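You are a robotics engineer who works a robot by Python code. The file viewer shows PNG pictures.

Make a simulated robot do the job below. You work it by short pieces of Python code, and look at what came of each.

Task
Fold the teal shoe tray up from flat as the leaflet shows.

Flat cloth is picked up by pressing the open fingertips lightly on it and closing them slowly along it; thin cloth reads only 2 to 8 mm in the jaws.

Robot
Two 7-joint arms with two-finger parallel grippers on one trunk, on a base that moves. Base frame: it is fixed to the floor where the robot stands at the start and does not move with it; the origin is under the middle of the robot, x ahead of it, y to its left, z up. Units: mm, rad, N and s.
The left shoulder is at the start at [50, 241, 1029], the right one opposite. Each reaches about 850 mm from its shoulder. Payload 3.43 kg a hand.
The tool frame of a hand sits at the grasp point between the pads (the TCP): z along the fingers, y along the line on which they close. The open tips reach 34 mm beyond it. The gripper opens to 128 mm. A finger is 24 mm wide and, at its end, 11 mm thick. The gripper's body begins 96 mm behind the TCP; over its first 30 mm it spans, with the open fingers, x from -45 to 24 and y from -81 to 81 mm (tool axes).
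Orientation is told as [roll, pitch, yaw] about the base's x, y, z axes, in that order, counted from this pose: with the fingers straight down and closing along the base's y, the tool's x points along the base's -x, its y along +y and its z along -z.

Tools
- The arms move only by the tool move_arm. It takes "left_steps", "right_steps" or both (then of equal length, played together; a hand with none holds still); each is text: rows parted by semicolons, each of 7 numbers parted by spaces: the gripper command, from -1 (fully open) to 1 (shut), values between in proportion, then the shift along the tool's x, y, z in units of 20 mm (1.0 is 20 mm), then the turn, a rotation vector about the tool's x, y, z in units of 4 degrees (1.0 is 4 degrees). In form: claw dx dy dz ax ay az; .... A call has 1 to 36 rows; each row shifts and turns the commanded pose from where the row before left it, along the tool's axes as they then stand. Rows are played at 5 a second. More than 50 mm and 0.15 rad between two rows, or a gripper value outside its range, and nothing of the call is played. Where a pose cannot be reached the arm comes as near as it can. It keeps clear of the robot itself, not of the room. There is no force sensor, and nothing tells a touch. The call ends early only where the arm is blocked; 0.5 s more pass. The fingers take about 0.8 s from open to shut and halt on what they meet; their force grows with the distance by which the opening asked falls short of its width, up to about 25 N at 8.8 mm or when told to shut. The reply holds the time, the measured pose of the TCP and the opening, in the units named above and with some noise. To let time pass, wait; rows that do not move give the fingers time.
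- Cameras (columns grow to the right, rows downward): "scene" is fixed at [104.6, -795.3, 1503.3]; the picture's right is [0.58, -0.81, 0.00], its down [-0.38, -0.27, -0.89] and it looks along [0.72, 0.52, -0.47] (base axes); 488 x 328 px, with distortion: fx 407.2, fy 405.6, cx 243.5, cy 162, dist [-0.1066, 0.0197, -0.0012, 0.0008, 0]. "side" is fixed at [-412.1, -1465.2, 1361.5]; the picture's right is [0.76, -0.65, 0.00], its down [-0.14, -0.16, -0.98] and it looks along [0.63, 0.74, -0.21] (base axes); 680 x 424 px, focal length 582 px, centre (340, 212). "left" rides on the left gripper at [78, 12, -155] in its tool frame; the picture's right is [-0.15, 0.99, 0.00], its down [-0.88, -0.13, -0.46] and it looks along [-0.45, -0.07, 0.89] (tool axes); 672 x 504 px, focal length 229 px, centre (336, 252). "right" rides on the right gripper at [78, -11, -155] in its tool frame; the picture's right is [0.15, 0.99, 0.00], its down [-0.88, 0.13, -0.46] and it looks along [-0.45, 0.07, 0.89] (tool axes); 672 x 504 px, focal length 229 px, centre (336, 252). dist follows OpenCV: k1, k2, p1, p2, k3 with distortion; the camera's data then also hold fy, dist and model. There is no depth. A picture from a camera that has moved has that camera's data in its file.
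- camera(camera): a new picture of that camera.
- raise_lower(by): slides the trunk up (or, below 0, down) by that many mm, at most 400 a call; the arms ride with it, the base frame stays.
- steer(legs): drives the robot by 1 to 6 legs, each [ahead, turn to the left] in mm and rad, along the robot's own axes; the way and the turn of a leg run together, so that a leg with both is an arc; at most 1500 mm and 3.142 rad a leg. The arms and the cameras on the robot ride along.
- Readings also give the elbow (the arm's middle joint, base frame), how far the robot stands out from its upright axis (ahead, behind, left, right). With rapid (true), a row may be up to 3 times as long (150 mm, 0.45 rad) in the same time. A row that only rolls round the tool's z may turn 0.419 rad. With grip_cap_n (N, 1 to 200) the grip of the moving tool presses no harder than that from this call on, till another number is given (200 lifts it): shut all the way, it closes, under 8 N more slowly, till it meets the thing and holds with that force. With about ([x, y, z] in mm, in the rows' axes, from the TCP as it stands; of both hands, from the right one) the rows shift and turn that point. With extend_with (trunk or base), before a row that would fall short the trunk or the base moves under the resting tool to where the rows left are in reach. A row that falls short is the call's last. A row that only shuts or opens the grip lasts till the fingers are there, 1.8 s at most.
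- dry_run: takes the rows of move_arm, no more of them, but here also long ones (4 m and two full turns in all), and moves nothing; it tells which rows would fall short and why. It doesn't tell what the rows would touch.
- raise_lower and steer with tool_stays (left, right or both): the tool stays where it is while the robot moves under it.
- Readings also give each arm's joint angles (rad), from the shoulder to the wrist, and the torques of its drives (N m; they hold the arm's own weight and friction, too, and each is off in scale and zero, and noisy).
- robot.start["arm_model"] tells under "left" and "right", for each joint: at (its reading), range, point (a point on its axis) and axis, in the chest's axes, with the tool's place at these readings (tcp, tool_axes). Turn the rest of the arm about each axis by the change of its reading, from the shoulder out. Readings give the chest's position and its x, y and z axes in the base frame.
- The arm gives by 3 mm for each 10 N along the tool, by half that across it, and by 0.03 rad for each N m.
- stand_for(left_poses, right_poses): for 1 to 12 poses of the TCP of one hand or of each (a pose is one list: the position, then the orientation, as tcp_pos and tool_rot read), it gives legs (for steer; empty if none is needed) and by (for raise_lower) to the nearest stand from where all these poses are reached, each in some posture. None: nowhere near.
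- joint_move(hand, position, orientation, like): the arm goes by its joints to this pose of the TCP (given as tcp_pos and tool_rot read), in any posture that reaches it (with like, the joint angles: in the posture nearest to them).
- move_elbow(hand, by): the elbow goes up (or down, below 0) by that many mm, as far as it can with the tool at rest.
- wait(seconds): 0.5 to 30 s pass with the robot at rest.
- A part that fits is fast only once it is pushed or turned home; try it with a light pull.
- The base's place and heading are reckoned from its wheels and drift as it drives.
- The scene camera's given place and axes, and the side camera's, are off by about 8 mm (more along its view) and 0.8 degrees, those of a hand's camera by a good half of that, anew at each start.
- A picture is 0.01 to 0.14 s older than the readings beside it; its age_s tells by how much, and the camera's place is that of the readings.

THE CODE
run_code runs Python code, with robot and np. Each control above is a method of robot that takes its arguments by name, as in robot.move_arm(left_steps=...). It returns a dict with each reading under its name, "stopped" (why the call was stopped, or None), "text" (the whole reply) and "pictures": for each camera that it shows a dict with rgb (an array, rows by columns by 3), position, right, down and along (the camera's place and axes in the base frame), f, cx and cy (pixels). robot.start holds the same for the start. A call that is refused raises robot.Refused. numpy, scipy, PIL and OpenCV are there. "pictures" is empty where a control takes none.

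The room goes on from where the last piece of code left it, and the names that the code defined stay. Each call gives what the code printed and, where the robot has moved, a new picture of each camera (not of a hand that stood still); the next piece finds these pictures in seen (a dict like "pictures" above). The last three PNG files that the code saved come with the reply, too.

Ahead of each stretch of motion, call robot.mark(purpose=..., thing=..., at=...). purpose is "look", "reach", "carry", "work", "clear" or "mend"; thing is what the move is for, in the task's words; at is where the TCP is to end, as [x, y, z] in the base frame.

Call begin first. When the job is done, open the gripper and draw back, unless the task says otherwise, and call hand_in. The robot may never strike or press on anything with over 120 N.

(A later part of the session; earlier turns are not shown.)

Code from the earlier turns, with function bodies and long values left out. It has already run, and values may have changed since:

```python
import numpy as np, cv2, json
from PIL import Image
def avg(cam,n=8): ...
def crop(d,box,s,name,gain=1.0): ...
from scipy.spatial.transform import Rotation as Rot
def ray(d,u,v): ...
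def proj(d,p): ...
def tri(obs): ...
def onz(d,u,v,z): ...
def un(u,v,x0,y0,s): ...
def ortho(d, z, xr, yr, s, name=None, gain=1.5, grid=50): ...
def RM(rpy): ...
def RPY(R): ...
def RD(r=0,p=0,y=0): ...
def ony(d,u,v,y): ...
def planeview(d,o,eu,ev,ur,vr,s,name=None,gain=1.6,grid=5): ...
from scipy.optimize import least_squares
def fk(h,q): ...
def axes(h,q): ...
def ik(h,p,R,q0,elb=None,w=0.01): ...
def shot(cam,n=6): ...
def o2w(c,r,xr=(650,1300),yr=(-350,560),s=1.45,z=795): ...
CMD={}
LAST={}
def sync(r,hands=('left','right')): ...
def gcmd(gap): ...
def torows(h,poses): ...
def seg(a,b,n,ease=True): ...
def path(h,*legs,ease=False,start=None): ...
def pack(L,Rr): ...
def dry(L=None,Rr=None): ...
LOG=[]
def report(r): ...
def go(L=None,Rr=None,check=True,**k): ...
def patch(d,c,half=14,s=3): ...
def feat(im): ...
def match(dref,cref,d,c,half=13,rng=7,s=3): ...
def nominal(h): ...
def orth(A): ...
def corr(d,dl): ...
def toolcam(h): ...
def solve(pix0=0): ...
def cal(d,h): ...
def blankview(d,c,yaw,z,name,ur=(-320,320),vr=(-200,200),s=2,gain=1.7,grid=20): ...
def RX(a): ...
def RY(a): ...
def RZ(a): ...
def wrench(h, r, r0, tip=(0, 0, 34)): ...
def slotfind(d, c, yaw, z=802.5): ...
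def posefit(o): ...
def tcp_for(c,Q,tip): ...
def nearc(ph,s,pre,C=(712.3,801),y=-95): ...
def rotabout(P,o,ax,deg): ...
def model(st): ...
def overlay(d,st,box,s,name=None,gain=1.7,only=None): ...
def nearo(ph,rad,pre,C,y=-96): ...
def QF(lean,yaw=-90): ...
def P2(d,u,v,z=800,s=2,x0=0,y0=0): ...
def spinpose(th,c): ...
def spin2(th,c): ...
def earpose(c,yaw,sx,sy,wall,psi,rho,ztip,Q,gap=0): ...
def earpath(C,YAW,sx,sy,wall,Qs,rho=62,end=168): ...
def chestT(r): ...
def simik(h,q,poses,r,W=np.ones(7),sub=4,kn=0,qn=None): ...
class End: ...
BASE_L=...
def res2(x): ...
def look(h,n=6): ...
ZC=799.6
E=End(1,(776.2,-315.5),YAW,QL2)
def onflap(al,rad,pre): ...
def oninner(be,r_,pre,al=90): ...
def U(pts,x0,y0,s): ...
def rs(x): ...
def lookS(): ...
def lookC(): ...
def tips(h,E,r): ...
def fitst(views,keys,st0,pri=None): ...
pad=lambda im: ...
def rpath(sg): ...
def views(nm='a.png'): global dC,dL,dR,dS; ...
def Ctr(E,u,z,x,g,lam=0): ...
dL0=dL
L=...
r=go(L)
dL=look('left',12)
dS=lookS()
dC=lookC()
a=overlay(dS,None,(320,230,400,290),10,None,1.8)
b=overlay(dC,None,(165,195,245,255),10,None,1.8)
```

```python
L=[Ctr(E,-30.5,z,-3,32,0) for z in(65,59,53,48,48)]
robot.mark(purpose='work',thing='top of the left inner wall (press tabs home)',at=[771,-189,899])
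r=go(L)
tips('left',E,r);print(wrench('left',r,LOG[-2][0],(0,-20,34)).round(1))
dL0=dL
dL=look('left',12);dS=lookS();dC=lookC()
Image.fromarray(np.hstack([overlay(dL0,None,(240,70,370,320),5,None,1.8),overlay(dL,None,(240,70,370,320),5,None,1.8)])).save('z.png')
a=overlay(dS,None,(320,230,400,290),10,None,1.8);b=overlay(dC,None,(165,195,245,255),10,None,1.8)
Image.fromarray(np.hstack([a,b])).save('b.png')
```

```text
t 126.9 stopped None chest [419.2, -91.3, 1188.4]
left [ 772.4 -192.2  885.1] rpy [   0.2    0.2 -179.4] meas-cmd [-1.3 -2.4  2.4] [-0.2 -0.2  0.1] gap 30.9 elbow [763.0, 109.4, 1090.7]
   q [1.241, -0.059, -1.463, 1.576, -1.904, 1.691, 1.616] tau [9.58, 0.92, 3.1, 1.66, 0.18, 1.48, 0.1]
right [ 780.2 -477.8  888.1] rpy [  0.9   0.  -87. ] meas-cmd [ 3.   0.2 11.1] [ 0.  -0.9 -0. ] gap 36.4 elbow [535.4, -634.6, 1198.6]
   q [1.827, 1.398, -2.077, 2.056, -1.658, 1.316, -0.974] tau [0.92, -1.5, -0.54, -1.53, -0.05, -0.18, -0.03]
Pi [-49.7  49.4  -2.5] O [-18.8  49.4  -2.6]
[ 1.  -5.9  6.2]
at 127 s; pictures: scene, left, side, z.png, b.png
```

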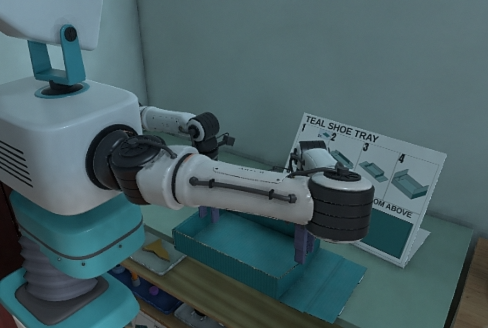

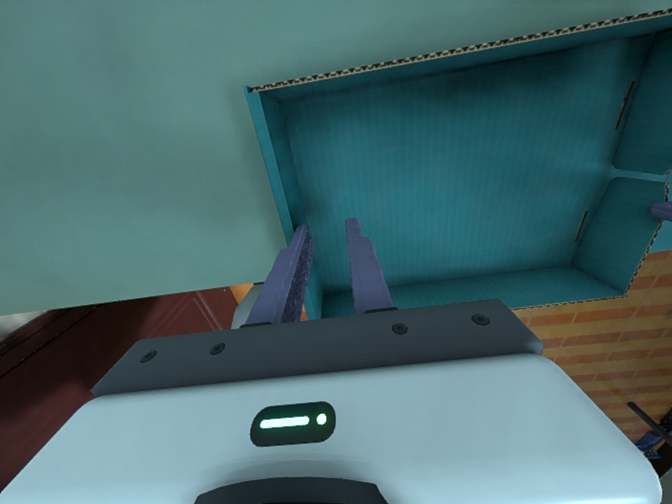

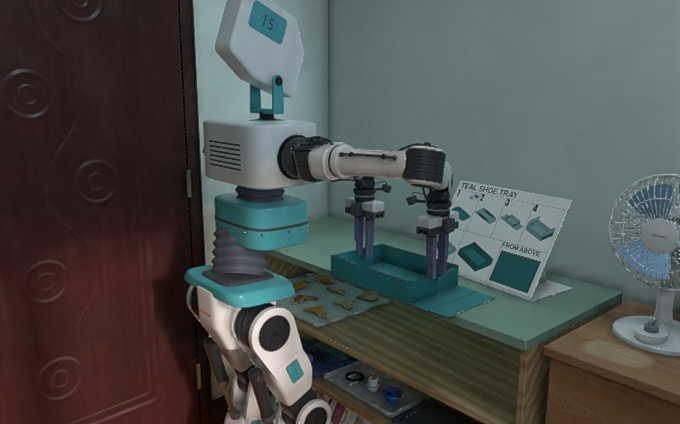

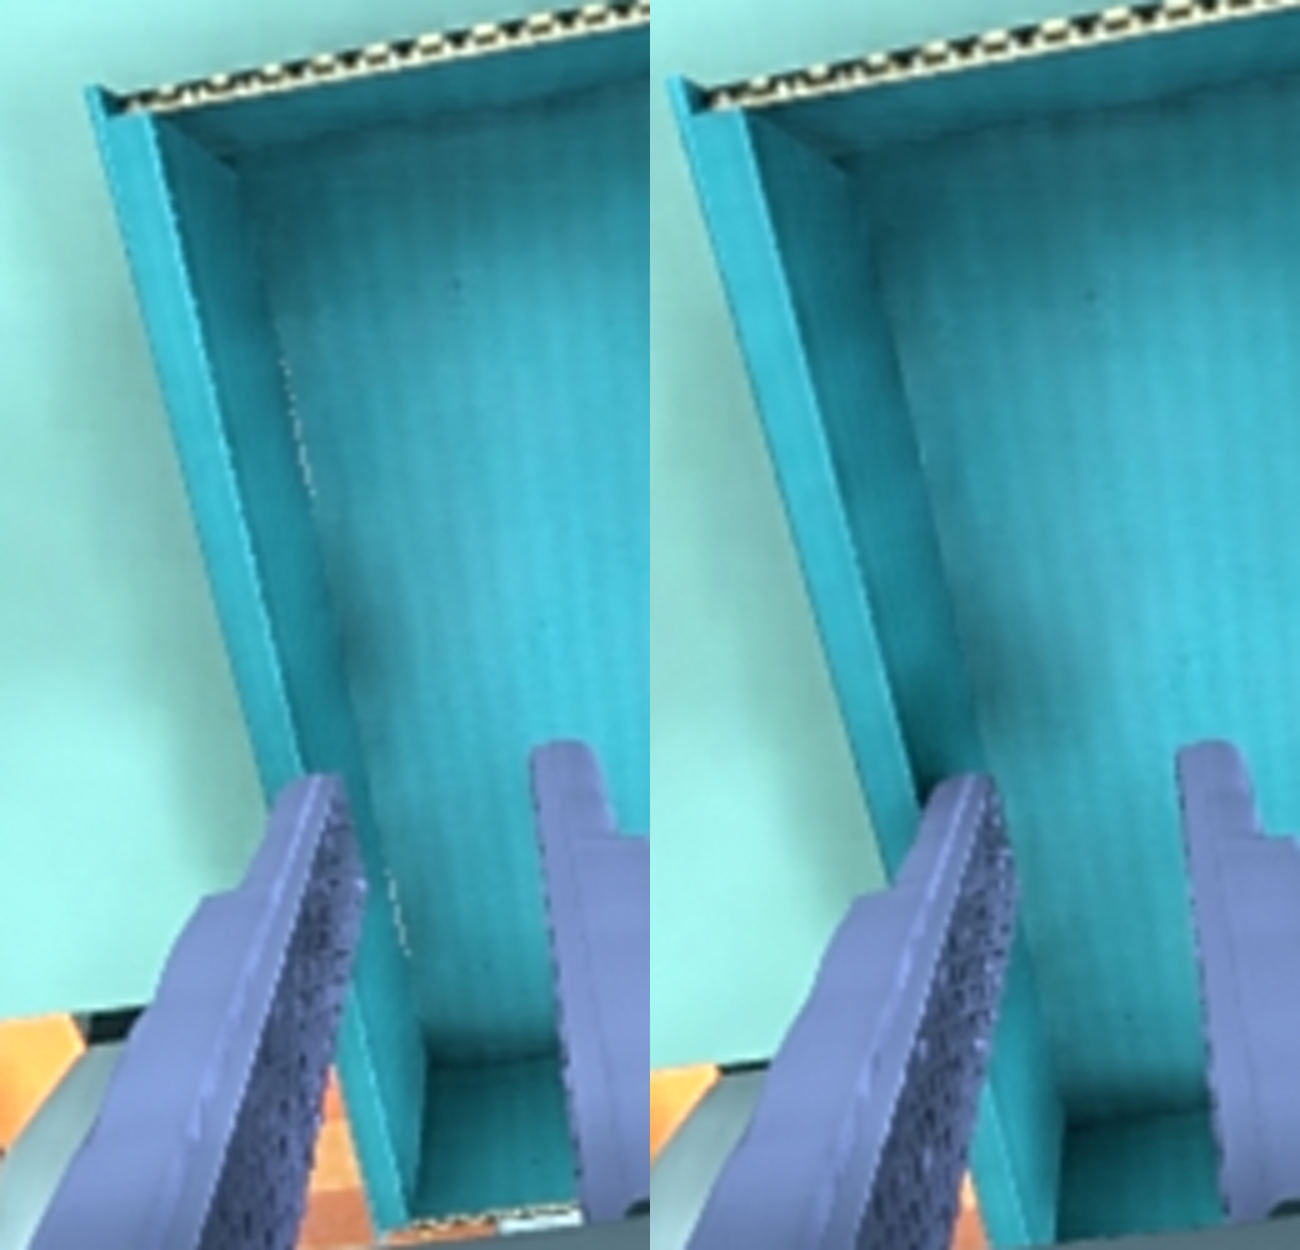

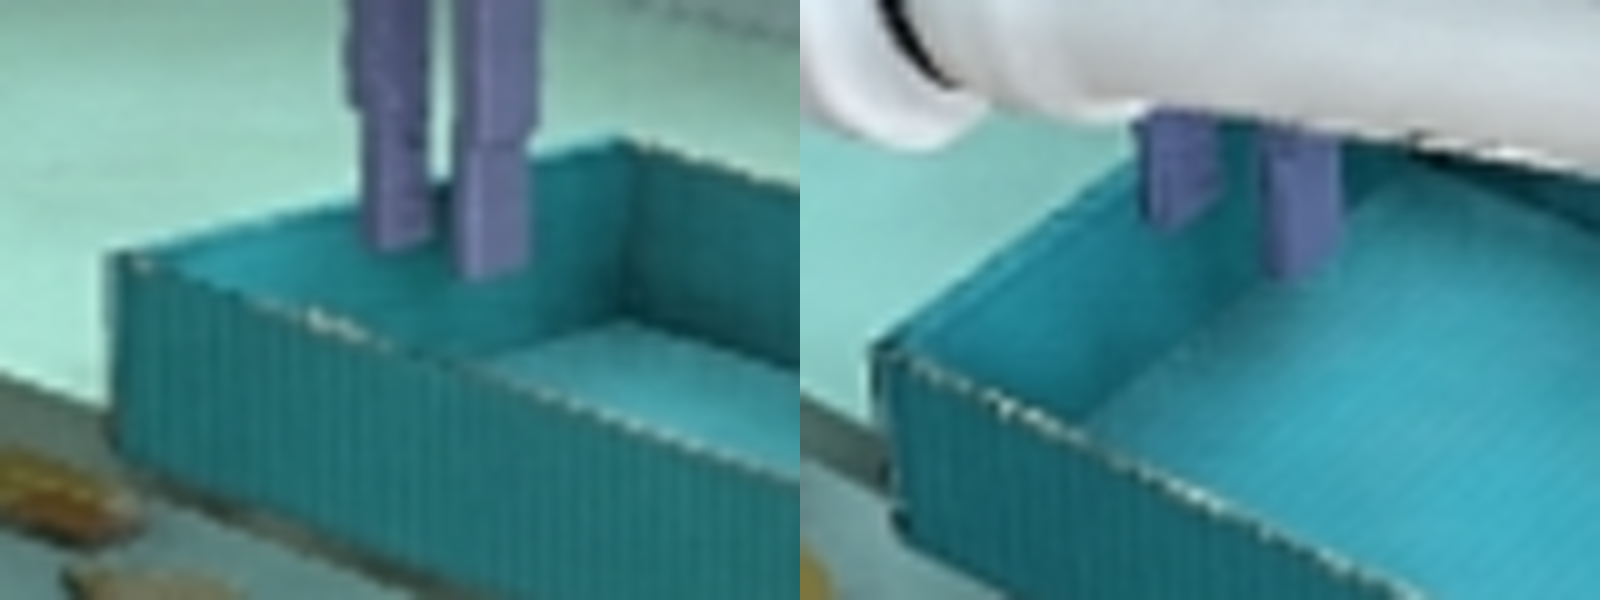

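```python
for rr,c in LOG[-14:-7]:
    P,Q,g=c['left'];lam=np.degrees(np.arcsin(-(Q[:,2]@E.eu)))
    R=RM(rr['left_tool_rot']);p=np.array(rr['left_tcp_pos']);gm=rr['left_finger_gap']
    print(rr['time'],'cmd Pi',E.loc(P+E.off+Q@np.array([0,g/2,34])).round(1),'Bi',E.loc(P+E.off+Q@np.array([0,g/2+10.5,34])).round(1),'lam',round(lam,1),'g',g,'| act Pi',E.loc(p+R@np.array([0,gm/2,34])).round(1))
dR=look('right',10)
overlay(dL,None,(200,0,672,330),3,'l.png',1.6);overlay(dR,None,(160,0,600,330),3,'r.png',1.5)
overlay(dC,None,(150,160,380,328),6,'c.png',1.6)
```

```text
96.0 cmd Pi [158.9  29.8 -54.9] Bi [148.4  29.8 -55. ] lam -0.0 g 0 | act Pi [159.1  30.  -55.5]
97.1 cmd Pi [203.5  95.8 -19.5] Bi [193.   95.8 -19.6] lam -0.0 g 0.0 | act Pi [203.5  96.3 -18.7]
100.9 cmd Pi [156.3  32.1 -94.8] Bi [146.6  36.  -94.8] lam 22.0 g 0.0 | act Pi [156.3  31.7 -95.1]
103.5 cmd Pi [ 86.2  79.7 -96. ] Bi [ 76.5  83.6 -96. ] lam 22.0 g 0 | act Pi [ 87.5  80.4 -97. ]
105.8 cmd Pi [-19.1 101.9  -5. ] Bi [-28.9 105.8  -5. ] lam 22.0 g 66 | act Pi [-18.8 104.2  -5.8]
107.2 cmd Pi [-39.6  65.6  -5. ] Bi [-49.3  69.5  -5. ] lam 22.0 g 52 | act Pi [-43.   75.3  -5. ]
108.4 cmd Pi [-26.   66.5  -5. ] Bi [-35.7  70.4  -5. ] lam 22.0 g 52.0 | act Pi [-28.1  74.1  -4.9]
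at 127 s; pictures: l.png, r.png, c.png
```

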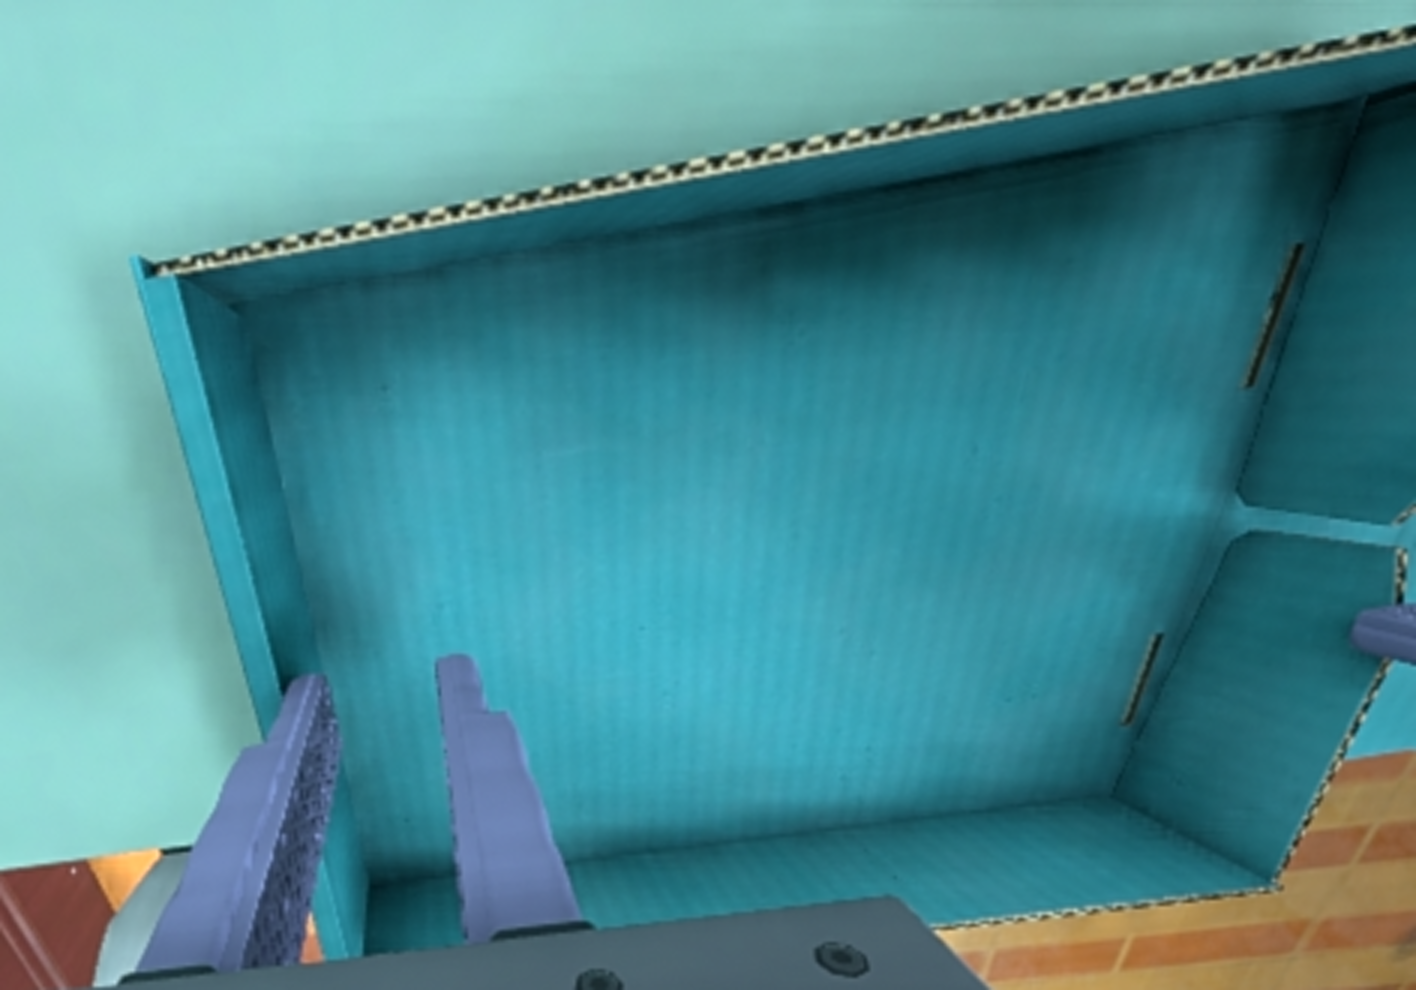

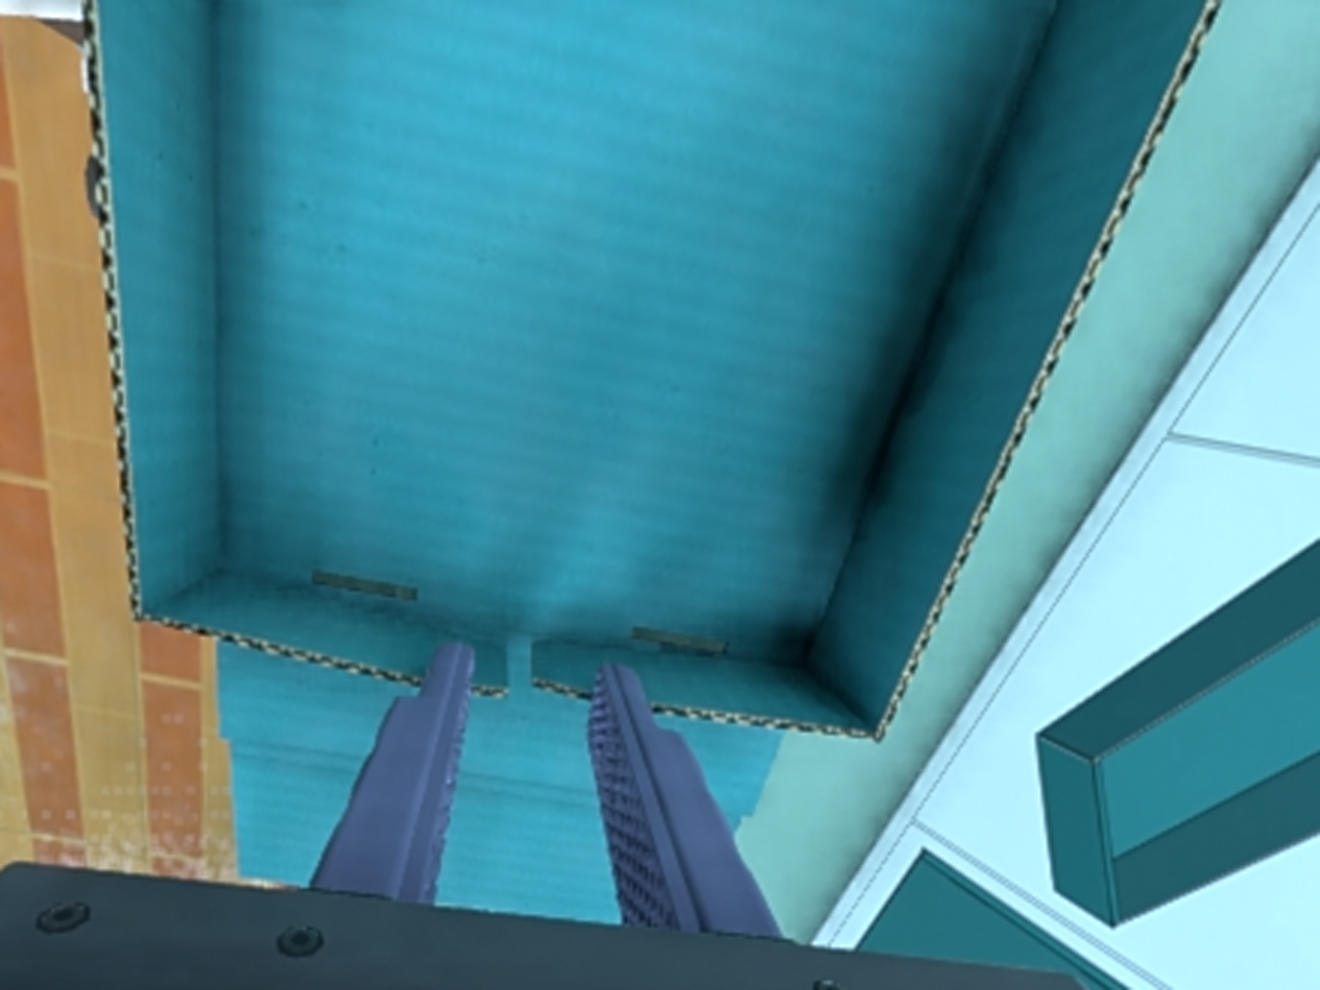

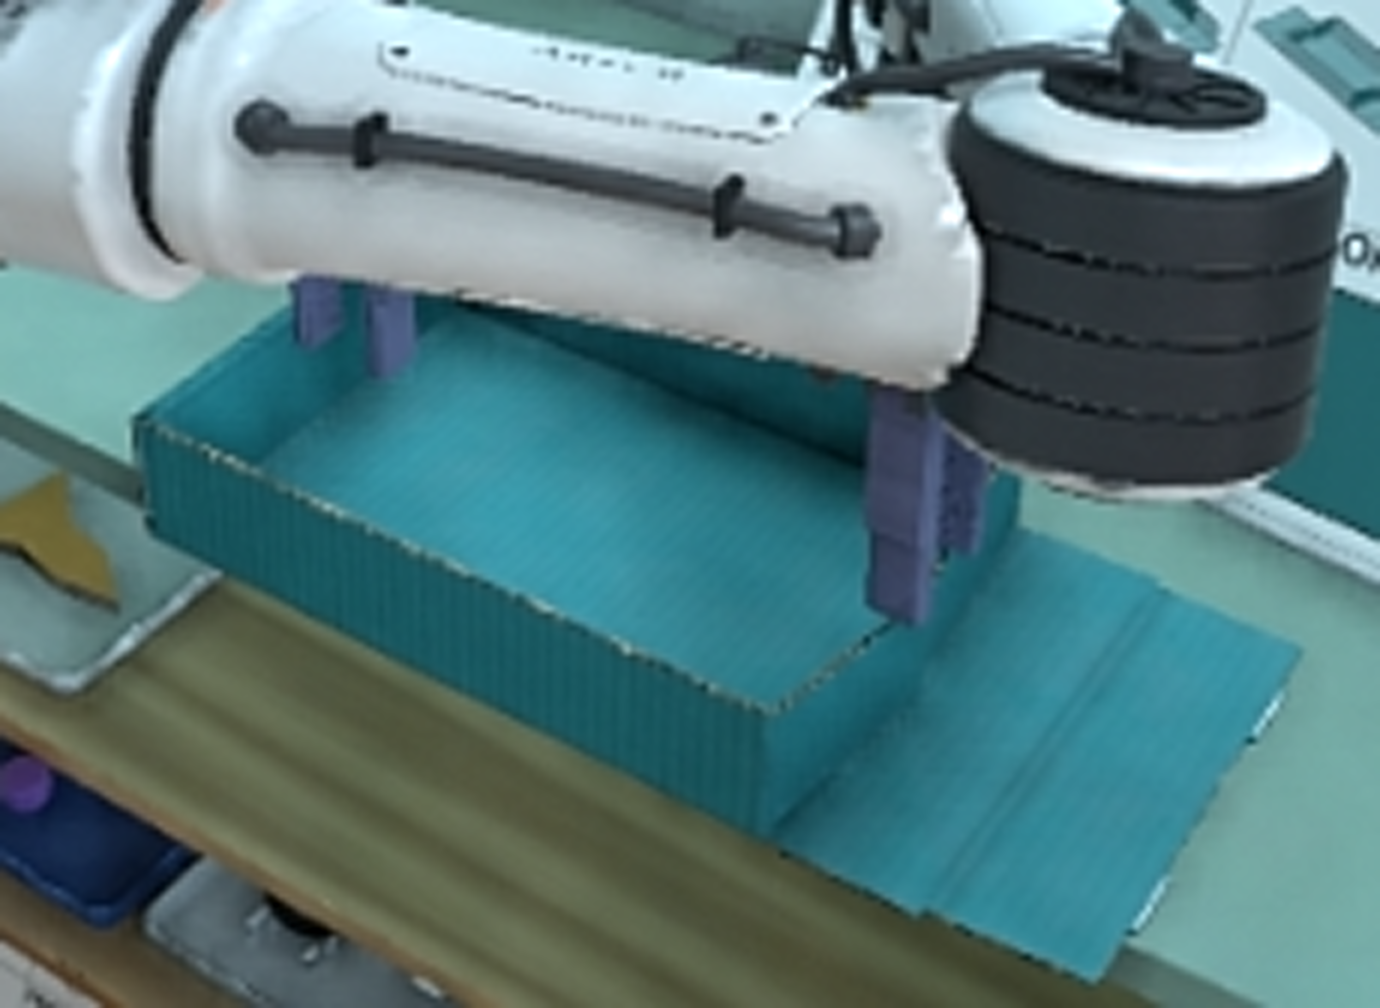

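```python
def fitpose(obs,p0):
    def rs(p):
        Rw=RZ(p[2]);out=[]
        for d,pt,uv,w in obs: out+=list((proj(d,Rw@np.array(pt,float)+[p[0],p[1],ZC])[0]-uv)/w)
        return np.array(out)
    f=least_squares(rs,p0);print(f.x.round(2),'res',f.fun.round(1));return f.x
oL=[(dL,pt,un(u,v,200,0,3),1) for pt,u,v in[((76,-151.5,0),1300,244),((40,-151.5,0),1250,387),((-40,-151.5,0),1160,634),((-76,-151.5,0),1128,724),((109,155,61),157,270),((-109,-155,61),1279,887)]]
oR=[(dR,pt,un(u,v,160,0,3),1) for pt,u,v in[((76,-151.5,0),727,648),((40,-151.5,0),633,634),((-40,-151.5,0),417,594),((-76,-151.5,0),313,577),((-109,-155,61),137,616),((109,-155,61),880,738),((-110,-221,0),220,738),((110,-221,0),752,818)]]
oC=[(dC,pt,un(u,v,150,160,6),.7) for pt,u,v in[((-103,-287.5,0),1102,980),((103,-287.5,0),1301,651),((-109,-155,61),768,708),((-109,155,61),143,420)]]
for o in(oL,oR,oC): fitpose(o,[776,-316,.5])
PP=fitpose(oL+oR+oC,[776,-316,.5])
print('shelf edge',[onz(dC,un(u,v,150,160,6),797).round(1).tolist() for u,v in[(1130,948),(1240,1005),(0,402),(130,468)]])
print('flap corner',onz(dC,un(1102,980,150,160,6),ZC).round(1))
```

```text
[ 776.11 -315.15    1.09] res [-0.6  0.1 -0.7 -0.4 -0.  -0.   0.  -0.2  0.3 -0.3  0.9  1. ]
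[ 777.96 -315.64    0.87] res [-0.3  0.   0.  -0.7 -0.   0.1  0.7 -0.2 -1.1  0.6  0.7  1.   0.1 -0.5  0.1 -0.5]
[ 779.77 -314.64    0.79] res [-2.2 -0.7  0.4 -1.8  0.5  2.2  1.7  1.2]
[ 776.61 -315.23    1.14] res [-0.2 -0.8 -0.3 -1.2  0.3 -0.6  0.4 -0.7  0.1 -1.   1.4  0.4 -0.6 -0.7 -0.4 -1.3 -0.6 -0.3  0.1 -0.4 -1.8  0.6  0.4  0.  -0.1 -0.5  0.1 -1.2 -1.9
  0.2  0.  -1.3  0.4  3.4  0.6  2.6]
Traceback (most recent call last):
  File "code82", line 13, in <module>
    print('shelf edge',[onz(dC,un(u,v,150,160,6),797).round(1).tolist() for u,v in[(1130,948),(1240,1005),(0,402),(130,468)]])
                        ~~~^^^^^^^^^^^^^^^^^^^^^^^^^^
TypeError: onz() missing 1 required positional argument: 'z'
at 127 s; pictures: none, as the robot has not moved
```

```python
print('shelf edge',[onz(dC,*un(u,v,150,160,6),797).round(1).tolist() for u,v in[(1130,948),(1240,1005),(0,402),(130,468)]])
print('flap corner',onz(dC,*un(1102,980,150,160,6),ZC).round(1))
ER=End(-1,(777.3,-315.5),0.95,RD(0,0,0));ER.off=np.array([0,0,1.7])
print(ER.W(130,0,-103).round(1),ER.W(130,0,-94).round(1))
P0,Q0,g0=CMD['right']
endp=ER.Bi(143,22,-94,22,0)
def blend(Q0,Q1,t): return Rot.from_rotvec(Rot.from_matrix(Q1@Q0.T).as_rotvec()*t).as_matrix()@Q0
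n=15;RP=[]
for i in range(1,n+1):
    t=np.clip((i-2)/12.,0,1)
    s=np.interp(i,[0,2,3,4,6,9,12,14,15],[0,0,.01,.06,.24,.58,.88,.98,1])
    z=np.interp(i,[0,1,2,3,5,8,11,13,15],[877,892,906,916,918,902,876,862,endp[0][2]])
    p=P0+(endp[0]-P0)*s;p[2]=z
    RP.append([p,blend(Q0,endp[1],t),37 if i<4 else 0])
dry(None,RP)
r=LAST['r']
st1=[ER.Bi(141,12,-94,22,0)]+[ER.ramp(al,s,pre,-94,22,0) for al,s,pre in[(0,18,-5),(0,25,-3),(0,25,1.5),(3,24.5,3),(9,23.5,3.5),(17,22,3),(26,20.5,3),(35,19,2.5),(44,18,2),(50,17,2),(58,16,1.5),(66,16,1.5)]]
dry(None,RP+st1)
for q,e in simik('right',r['right_joint angles'],RP+st1,r)[2::3]: print(q.round(2),e.round(0))
print(endp[0].round(1))
```

```text
shelf edge [[702.4, -608.1, 797.0], [700.5, -651.6, 797.0], [694.9, -25.9, 797.0], [695.4, -113.1, 797.0]]
flap corner [ 681.4 -606.8  799.6]
[ 679.1 -604.7  801.7] [ 688.1 -604.5  801.7]
right hand would fall short: row 12, 13, 14, 15 (row 12: joint 7 at its end (1 is at the shoulder); short by 7.0 mm and 0.052 rad; another posture of the arm reaches the last pose; with extend_with the robot looks for a place from which the rows are in reach)
right hand would fall short: row 12, 13, 14, 15, 16 (row 12: joint 7 at its end (1 is at the shoulder); short by 7.0 mm and 0.052 rad; another posture of the arm reaches the last pose; with extend_with the robot looks for a place from which the rows are in reach)
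[ 1.89  1.46 -2.04  2.08 -1.6   1.39 -1.14] [ 516. -640. 1197.]
[ 1.9   1.66 -2.03  2.06 -1.57  1.36 -1.74] [ 458. -643. 1178.]
[ 1.89  1.82 -2.04  1.91 -1.47  1.36 -2.44] [ 411. -638. 1162.]
[ 1.91  1.85 -2.1   1.77 -1.37  1.38 -3.  ] [ 401. -635. 1156.]
[ 1.93  1.84 -2.12  1.96 -1.38  1.39 -3.  ] [ 406. -636. 1156.]
[ 1.93  1.85 -2.2   1.98 -1.41  1.32 -3.  ] [ 404. -635. 1154.]
[ 1.95  1.83 -2.26  1.98 -1.43  1.27 -3.  ] [ 409. -636. 1154.]
[ 1.99  1.82 -2.21  1.96 -1.39  1.35 -3.  ] [ 414. -637. 1153.]
[ 2.04  1.85 -2.13  1.99 -1.36  1.47 -3.  ] [ 405. -635. 1148.]
[ 688.7 -640.   849.6]
at 127 s; pictures: scene, side
```

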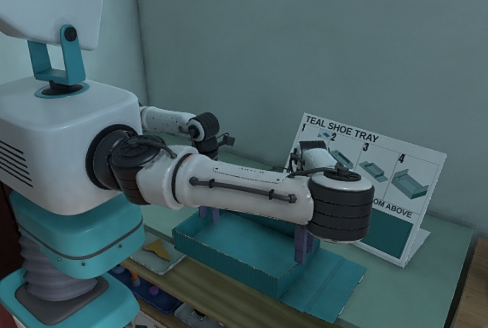

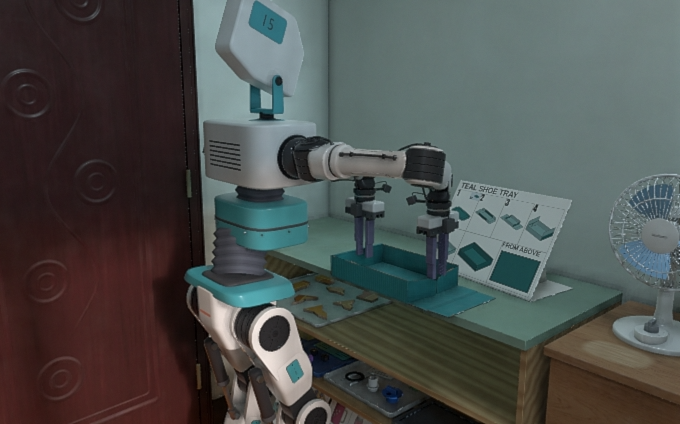

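```python
class End2(End):
    def Pi(s,u,z,x,lam,g): Q=s.Q(lam);return [s.W(u,z,x)-Q@np.array([0,-g/2,34])-s.off,Q,g]
    def Bi(s,u,z,x,lam,g): Q=s.Q(lam);return [s.W(u,z,x)-Q@np.array([0,-g/2-10.5,34])-s.off,Q,g]
def tips2(h,E,r):
    R=RM(r[h+'_tool_rot']);g=r[h+'_finger_gap'];p=np.array(r[h+'_tcp_pos'])
    print('Pi',E.loc(p+R@np.array([0,-g/2,34])).round(1),'O',E.loc(p+R@np.array([0,g/2,34])).round(1),'Bi',E.loc(p+R@np.array([0,-g/2-10.5,34])).round(1))
ER=End2(-1,(777.3,-315.5),0.95,RD(0,0,180));ER.off=np.array([0,0,1.7])
endp=ER.Bi(143,22,-97,22,0)
n=15;RP=[]
for i in range(1,n+1):
    t=np.clip((i-2)/12.,0,1)
    s=np.interp(i,[0,2,3,4,6,9,12,14,15],[0,0,.01,.06,.24,.58,.88,.98,1])
    z=np.interp(i,[0,1,2,3,5,8,11,13,15],[877,892,906,916,918,902,876,862,endp[0][2]])
    p=P0+(endp[0]-P0)*s;p[2]=z
    RP.append([p,blend(Q0,endp[1],t),37 if i<4 else 0])
st1=[ER.Bi(141,12,-97,22,0)]+[ER.ramp(al,s,pre,-97,22,0) for al,s,pre in[(0,18,-5),(0,25,-3),(0,25,1.5),(3,24.5,3),(9,23.5,3.5),(17,22,3),(26,20.5,3),(35,19,2.5),(44,18,2),(50,17,2),(58,16,1.5),(66,16,1.5)]]
dry(None,RP+st1)
rest=[ER.Bi(*onflap(80,115,1),-50,22,30),ER.Bi(*onflap(90,115,1),-5,22,66),ER.Pi(-19,102,-5,22,66),ER.Pi(-30,66,-5,22,52),ER.Pi(-26,50,-5,15,30),ER.Pi(-27,30,-5,3,30),ER.Pi(-26.5,7,-5,-6,35)]
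dry(None,[RP[3],RP[8],RP[-1],st1[3],st1[-1]]+rest)
for q,e in simik('right',r['right_joint angles'],RP+st1+rest,r)[2::2]: print(q.round(2),e.round(0))
print(endp[0].round(1))
LP=[Ctr(E,u,z,x,g) for u,z,x,g in[(-36,48,-3,32),(-50,45,-2,32),(-66,38,-1,56),(-80,28,0,80),(-91,17,0,100),(-95,6,0,100),(-95,-4,0,100),(-95,-13,0,100)]]
dry(LP);print(LP[-1][0].round(1))
for q,e in simik('left',r['left_joint angles'],LP,r)[1::2]: print(q.round(2),e.round(0))
```

```text
every row is in reach
every row is in reach
[ 1.88  1.42 -2.04  2.04 -1.56  1.42 -0.89] [ 527. -638. 1200.]
[ 1.89  1.5  -2.03  1.99 -1.5   1.45 -0.76] [ 505. -641. 1194.]
[ 1.88  1.6  -2.04  1.91 -1.46  1.46 -0.67] [ 476. -644. 1183.]
[ 1.87  1.69 -2.05  1.81 -1.41  1.46 -0.6 ] [ 448. -643. 1175.]
[ 1.85  1.75 -2.08  1.7  -1.36  1.43 -0.52] [ 430. -641. 1169.]
[ 1.84  1.78 -2.11  1.59 -1.28  1.4  -0.41] [ 419. -639. 1166.]
[ 1.83  1.79 -2.15  1.53 -1.24  1.37 -0.37] [ 417. -639. 1165.]
[ 1.8   1.73 -2.29  1.53 -1.18  1.2  -0.39] [ 432. -641. 1168.]
[ 1.79  1.73 -2.3   1.56 -1.19  1.17 -0.37] [ 432. -641. 1168.]
[ 1.81  1.78 -2.22  1.6  -1.24  1.26 -0.32] [ 419. -639. 1166.]
[ 1.83  1.84 -2.09  1.69 -1.29  1.39 -0.23] [ 402. -636. 1162.]
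[ 1.85  1.88 -1.99  1.81 -1.3   1.48 -0.12] [ 391. -633. 1160.]
[ 1.86  1.9  -1.93  1.9  -1.3   1.53 -0.02] [ 386. -632. 1158.]
[ 1.88  1.74 -1.95  1.88 -1.26  1.47  0.1 ] [ 433. -641. 1172.]
[ 1.84  1.56 -2.    1.83 -1.23  1.34  0.17] [ 485. -643. 1186.]
[ 1.78  1.49 -2.07  1.95 -1.41  1.2   0.36] [ 508. -641. 1189.]
[ 1.73  1.27 -2.15  2.08 -1.82  1.26  0.83] [ 573. -625. 1195.]
[ 685.7 -640.   849.6]
every row is in reach
[ 777.3 -254.3  821.7]
[ 1.24 -0.12 -1.47  1.49 -1.91  1.68  1.6 ] [ 761.   90. 1091.]
[ 1.22 -0.22 -1.5   1.34 -1.94  1.63  1.56] [ 752.   60. 1087.]
[ 1.19 -0.27 -1.53  1.25 -1.96  1.59  1.53] [ 743.   44. 1080.]
[ 1.16 -0.27 -1.56  1.22 -1.98  1.55  1.52] [ 740.   44. 1072.]
at 127 s; pictures: scene, side
```

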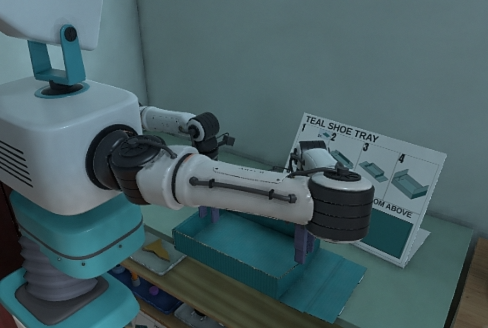

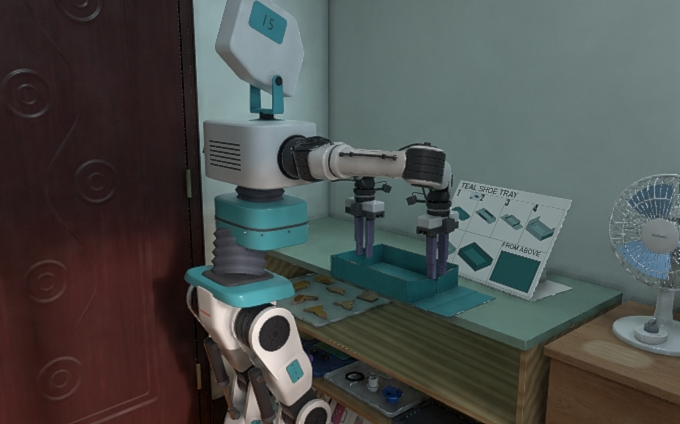

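```python
robot.mark(purpose='reach',thing='right end flap of the teal shoe tray (left hand holds the floor)',at=endp[0].round(0).tolist())
LPf=LP+[LP[-1]]*(len(RP)-len(LP))
r=go(LPf,RP)
BASE_R=np.array(r['right_joint torques'])
tips2('right',ER,r)
views()
```

```text
t 130.3 stopped None chest [418.9, -90.8, 1188.2]
left [ 775.9 -254.2  836.9] rpy [  -0.1    0.2 -179.4] meas-cmd [-1.4  0.1 15.2] [ 0.1 -0.2  0.1] gap 99.5 elbow [742.1, 45.6, 1079.4]
   q [1.185, -0.272, -1.543, 1.243, -1.967, 1.576, 1.531] tau [1.32, -0.57, -2.8, -1.43, -0.21, -1.35, -0.02]
right [ 686.5 -639.4  852.9] rpy [ -21.9    0.1 -179. ] meas-cmd [0.8 0.6 3.3] [-0.1 -0.1  0. ] gap 0.2 elbow [417.2, -638.0, 1164.9]
   q [1.836, 1.784, -2.15, 1.525, -1.236, 1.372, -0.361] tau [2.99, -3.9, 4.71, -0.52, 0.38, 0.13, -0.01]
Pi [152.1  19.7 -96.1] O [152.2  19.6 -96.1] Bi [142.3  23.6 -96.1]
at 130 s; pictures: scene, right, left, side, a.png, l.png, r.png
```

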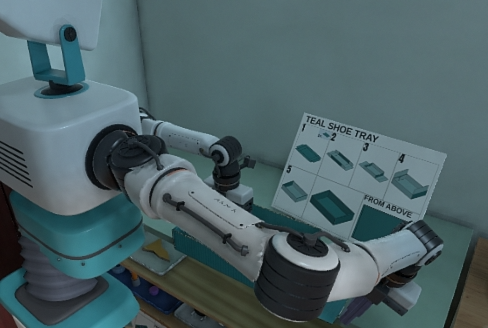

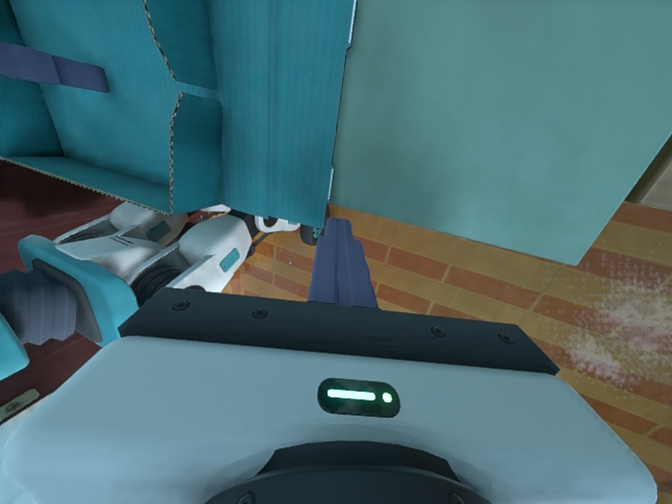

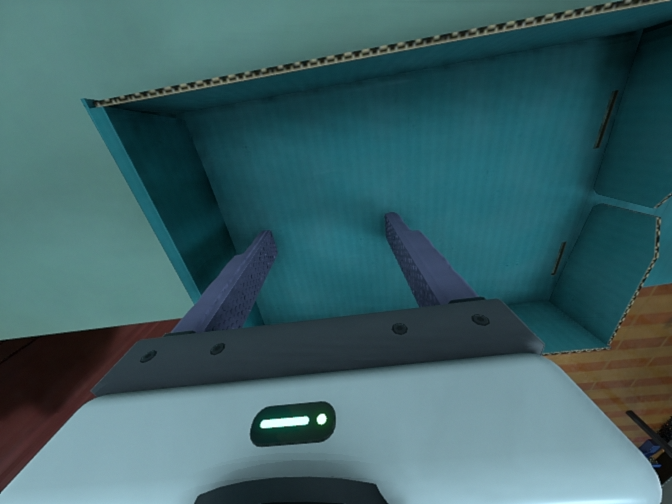

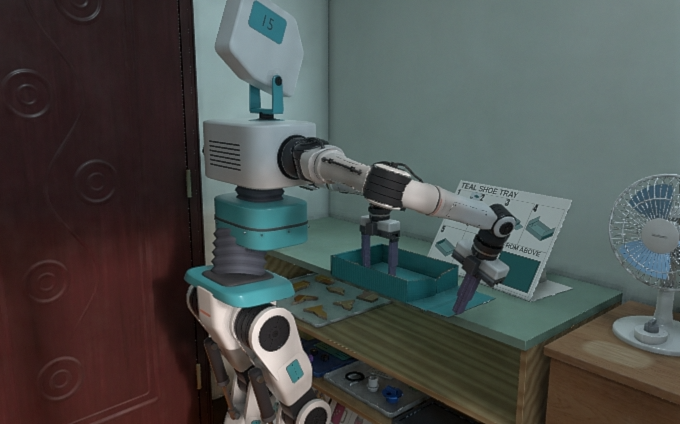

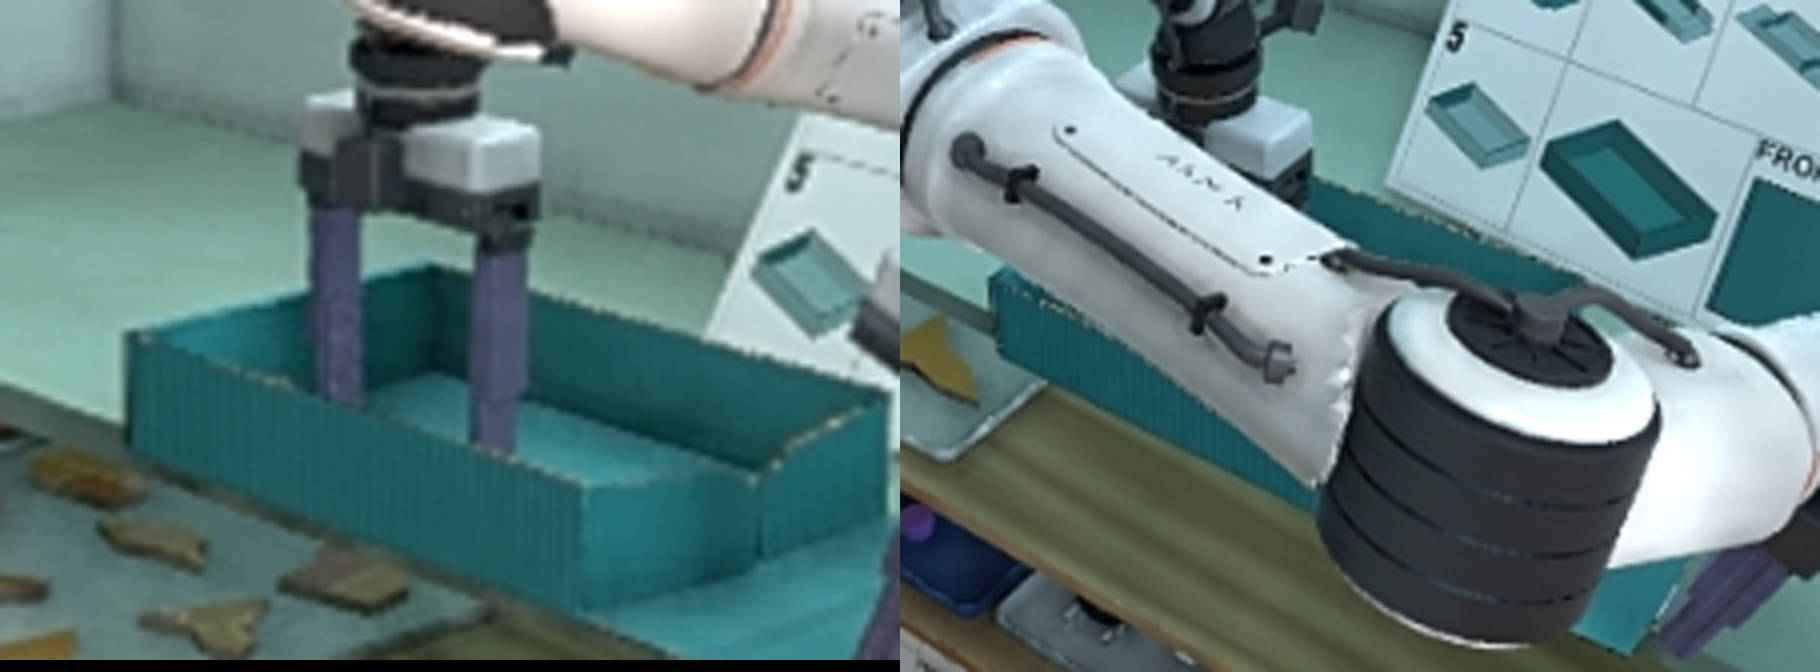

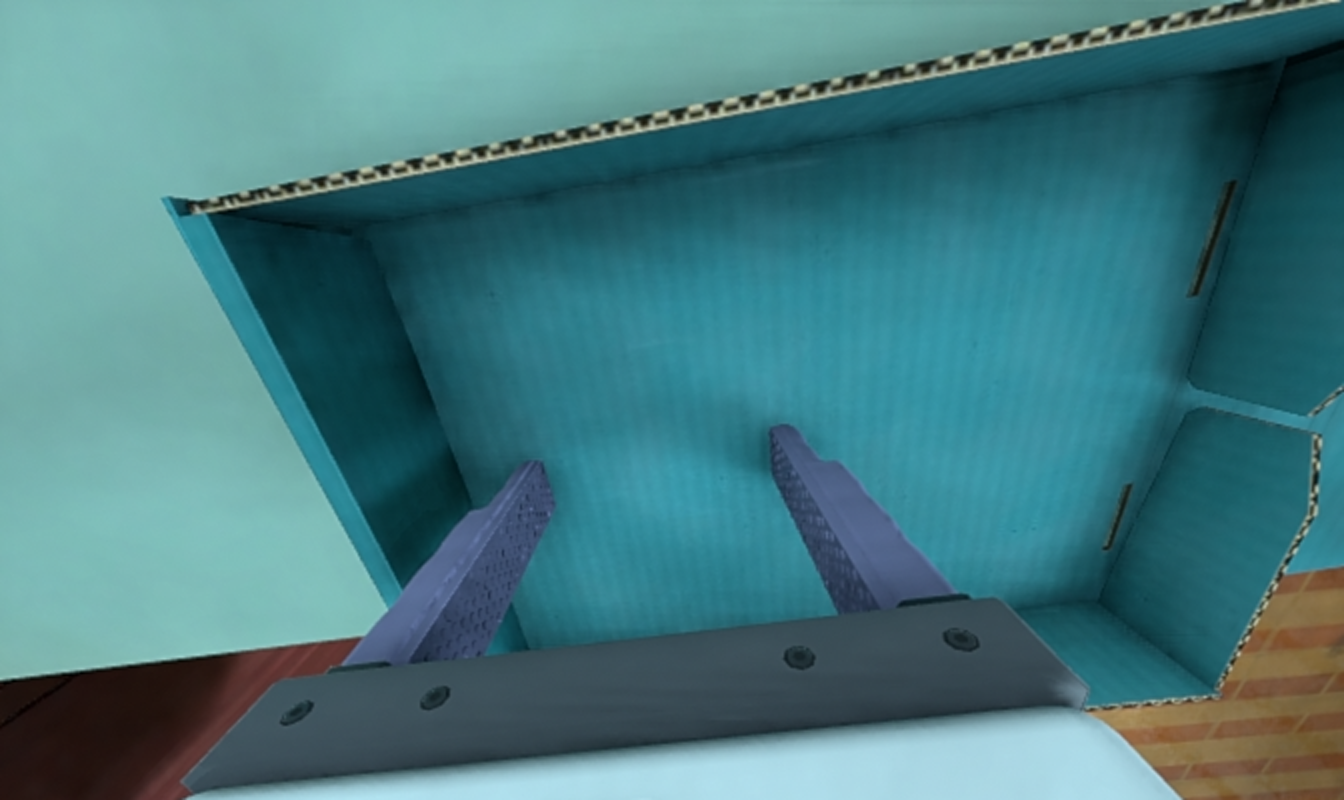

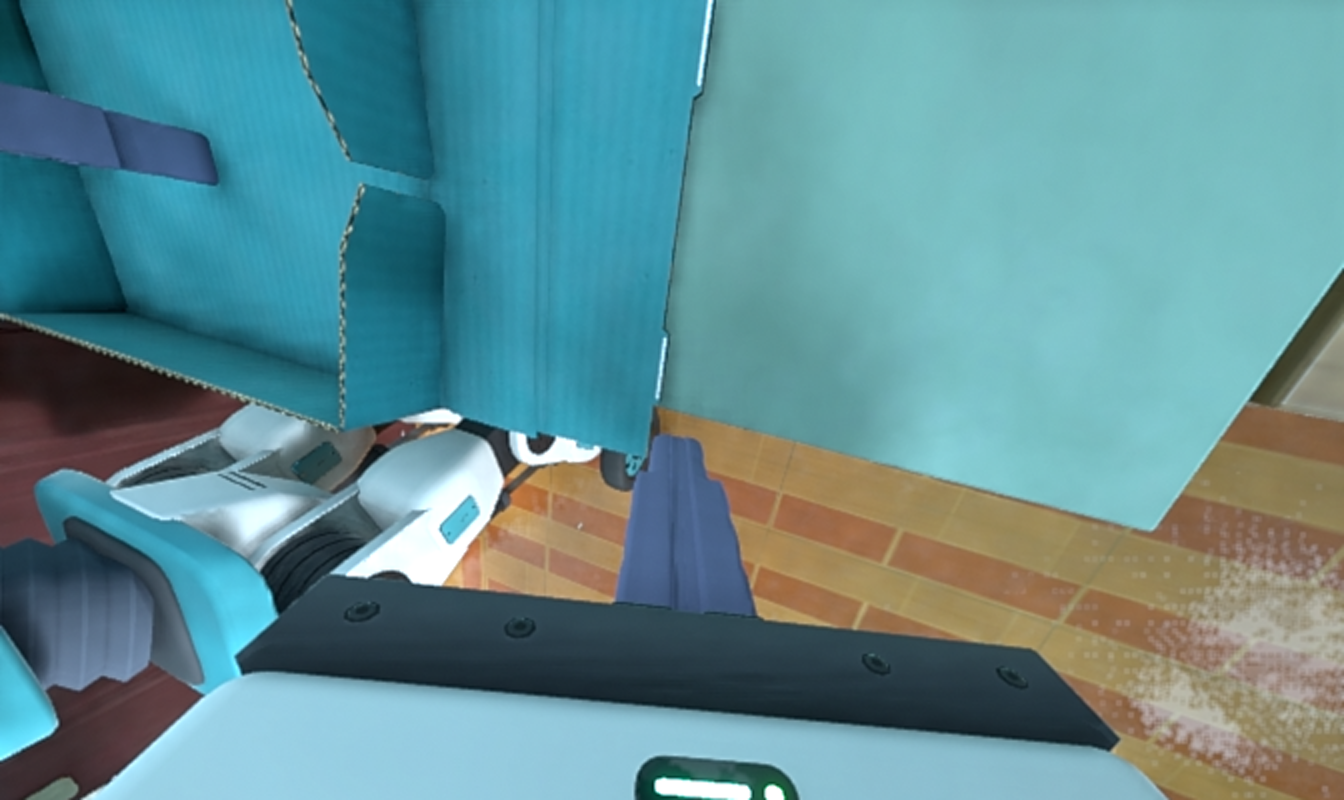

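```python
for nm,u,v,z in[('edge',662,407,797),('edge',780,437,797),('edge',900,466,797),('corner shelf',1152,529,797),('flap corner',645,453,ZC),('flap edge',671,290,ZC),('flap edge',692,110,ZC),('tab',661,400,ZC),('tab',667,338,ZC)]:
    p=onz(dR,*un(u,v,0,0,2),z);print(nm,p.round(1),ER.loc(p).round(1))
R=RM(r['right_tool_rot']);p=np.array(r['right_tcp_pos'])
print('finger tip corners',[(proj(dR,p+R@np.array([12,y,34]))[0]*2).round(0).tolist() for y in(-10.5,10.5)])
overlay(dR,None,(290,170,390,270),8,'z.png',1.4)
```

```text
edge [ 702.9 -608.1  797. ] [133.8  -4.7 -79.2]
edge [ 703.8 -666.9  797. ] [192.6  -4.7 -79.3]
edge [ 705.1 -718.4  797. ] [244.2  -4.7 -78.8]
corner shelf [ 706.7 -807.1  797. ] [332.9  -4.7 -78.7]
flap corner [ 678.1 -603.6  799.6] [ 129.    -2.1 -103.9]
flap edge [ 755.  -605.   799.6] [131.6  -2.1 -27.1]
flap edge [ 816.7 -603.   799.6] [130.6  -2.1  34.6]
tab [ 706.9 -608.   799.6] [133.8  -2.1 -75.2]
tab [ 735.2 -606.4  799.6] [132.7  -2.1 -46.9]
finger tip corners [[653.0, 435.0], [700.0, 441.0]]
at 130 s; pictures: z.png
```

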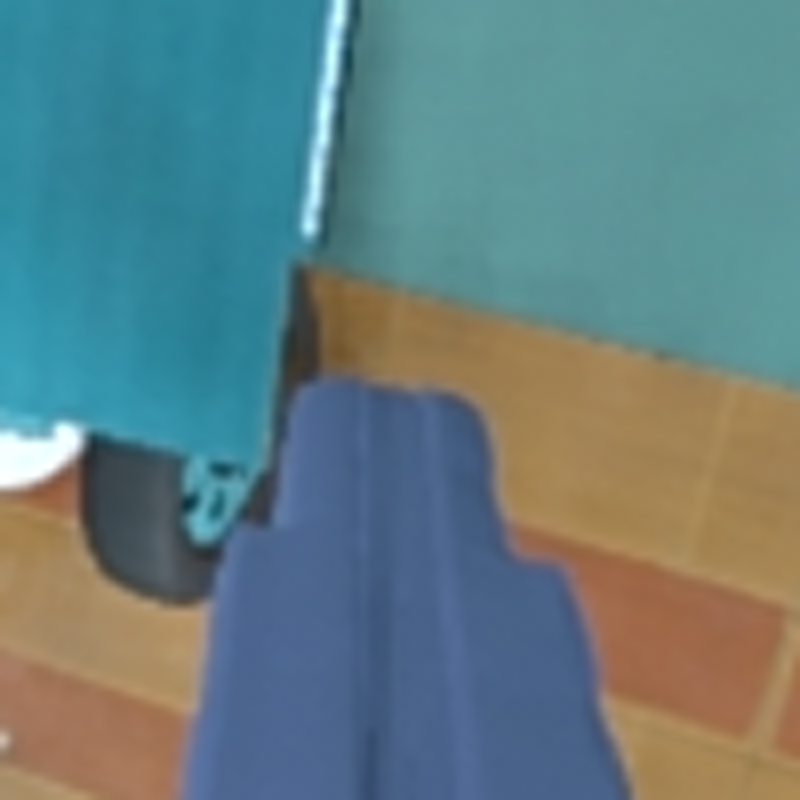

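```python
ER.off=np.array([0.8,0.6,2.6])
X0=-96.5
st1=[ER.Bi(141,10,X0,22,0),ER.ramp(0,12,-7,X0,22,0)]+[ER.ramp(al,s,pre,X0,22,0) for al,s,pre in[(0,22,-4),(0,25,1.5),(3,24.5,3),(9,23.5,3.5),(17,22,3),(26,20.5,3),(35,19,2.5),(44,18,2),(52,17,2),(60,16,1.5),(67,16,1.5)]]
st2=[ER.Bi(*onflap(al,rad,1),x,22,g) for al,rad,x,g in[(74,114.5,-84,12),(81,114,-62,26),(87,113,-38,40),(92,112.5,-16,52)]]
st2+=[ER.Bi(u,z,x,22,52) for u,z,x in[(-13,110.5,-4),(-22,106,0),(-31,98,0)]]
for p in st1+st2: print(ER.loc(p[0]+ER.off+p[1]@np.array([0,-p[2]/2-10.5,34])).round(1),end=' ')
robot.mark(purpose='work',thing='right end wall of the teal shoe tray',at=st2[-1][0].round(0).tolist())
r=go(None,st1+st2)
tips2('right',ER,r)
def views2():
    global dS,dC,dL,dR
    dS=lookS();dC=lookC();dL=look('left');dR=look('right')
    a=overlay(dS,None,(340,210,490,320),6,None,1.5);b=overlay(dC,None,(150,160,380,328),4,None,1.5)
    H=max(a.shape[0],b.shape[0]);pad=lambda im:np.pad(im,((0,H-im.shape[0]),(0,0),(0,0)))
    Image.fromarray(np.hstack([pad(a),pad(b)])).save('a.png')
    overlay(dL,None,(0,0,672,400),2,'l.png',1.4);overlay(dR,None,(0,0,672,400),2,'r.png',1.4)
views2()
```

```text
[141.   10.  -96.5] [132.  -15.2 -96.5] [125.5 -23.4 -96.5] [119.2 -24.1 -96.5] [117.9 -16.3 -96.5] [116.6  -1.6 -96.5] [113.7  17.3 -96.5] [107.   37.8 -96.5] [ 97.9  56.7 -96.5] [ 86.   73.3 -96.5] [ 73.   86.5 -96.5] [ 58.9  97.6 -96.5] [ 44.8 104.8 -96.5] [ 32.  109.9 -84. ] [ 18.3 112.5 -62. ] [  6.4 112.8 -38. ] [ -3.4 112.4 -16. ] [-13.  110.5  -4. ] [-22. 106.  -0.] [-31.  98.  -0.] t 134.7 stopped None chest [418.7, -92.2, 1190.5]
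left [ 775.9 -254.3  836.9] rpy [  -0.1    0.2 -179.4] meas-cmd [-1.4  0.  15.2] [ 0.1 -0.2  0.1] gap 99.5 elbow [741.7, 41.2, 1080.5]
   q [1.182, -0.272, -1.546, 1.237, -1.969, 1.571, 1.529] tau [1.49, 0.19, -2.58, -0.6, -0.14, -1.38, 0.01]
right [ 778.3 -489.   920.2] rpy [ -22.2    0.1 -179. ] meas-cmd [-1.1  0.2  5.2] [ 0.2 -0.1  0.1] gap 52.3 elbow [494.9, -643.0, 1188.4]
   q [1.66, 1.538, -1.833, 1.834, -1.227, 1.312, 0.187] tau [6.1, -1.17, 4.67, -0.51, 0.42, -0.86, -0.01]
Pi [-21.1  96.9  -1.9] O [27.4 77.1 -1.8] Bi [-30.8 100.8  -1.9]
at 135 s; pictures: scene, right, side, a.png, l.png, r.png
```

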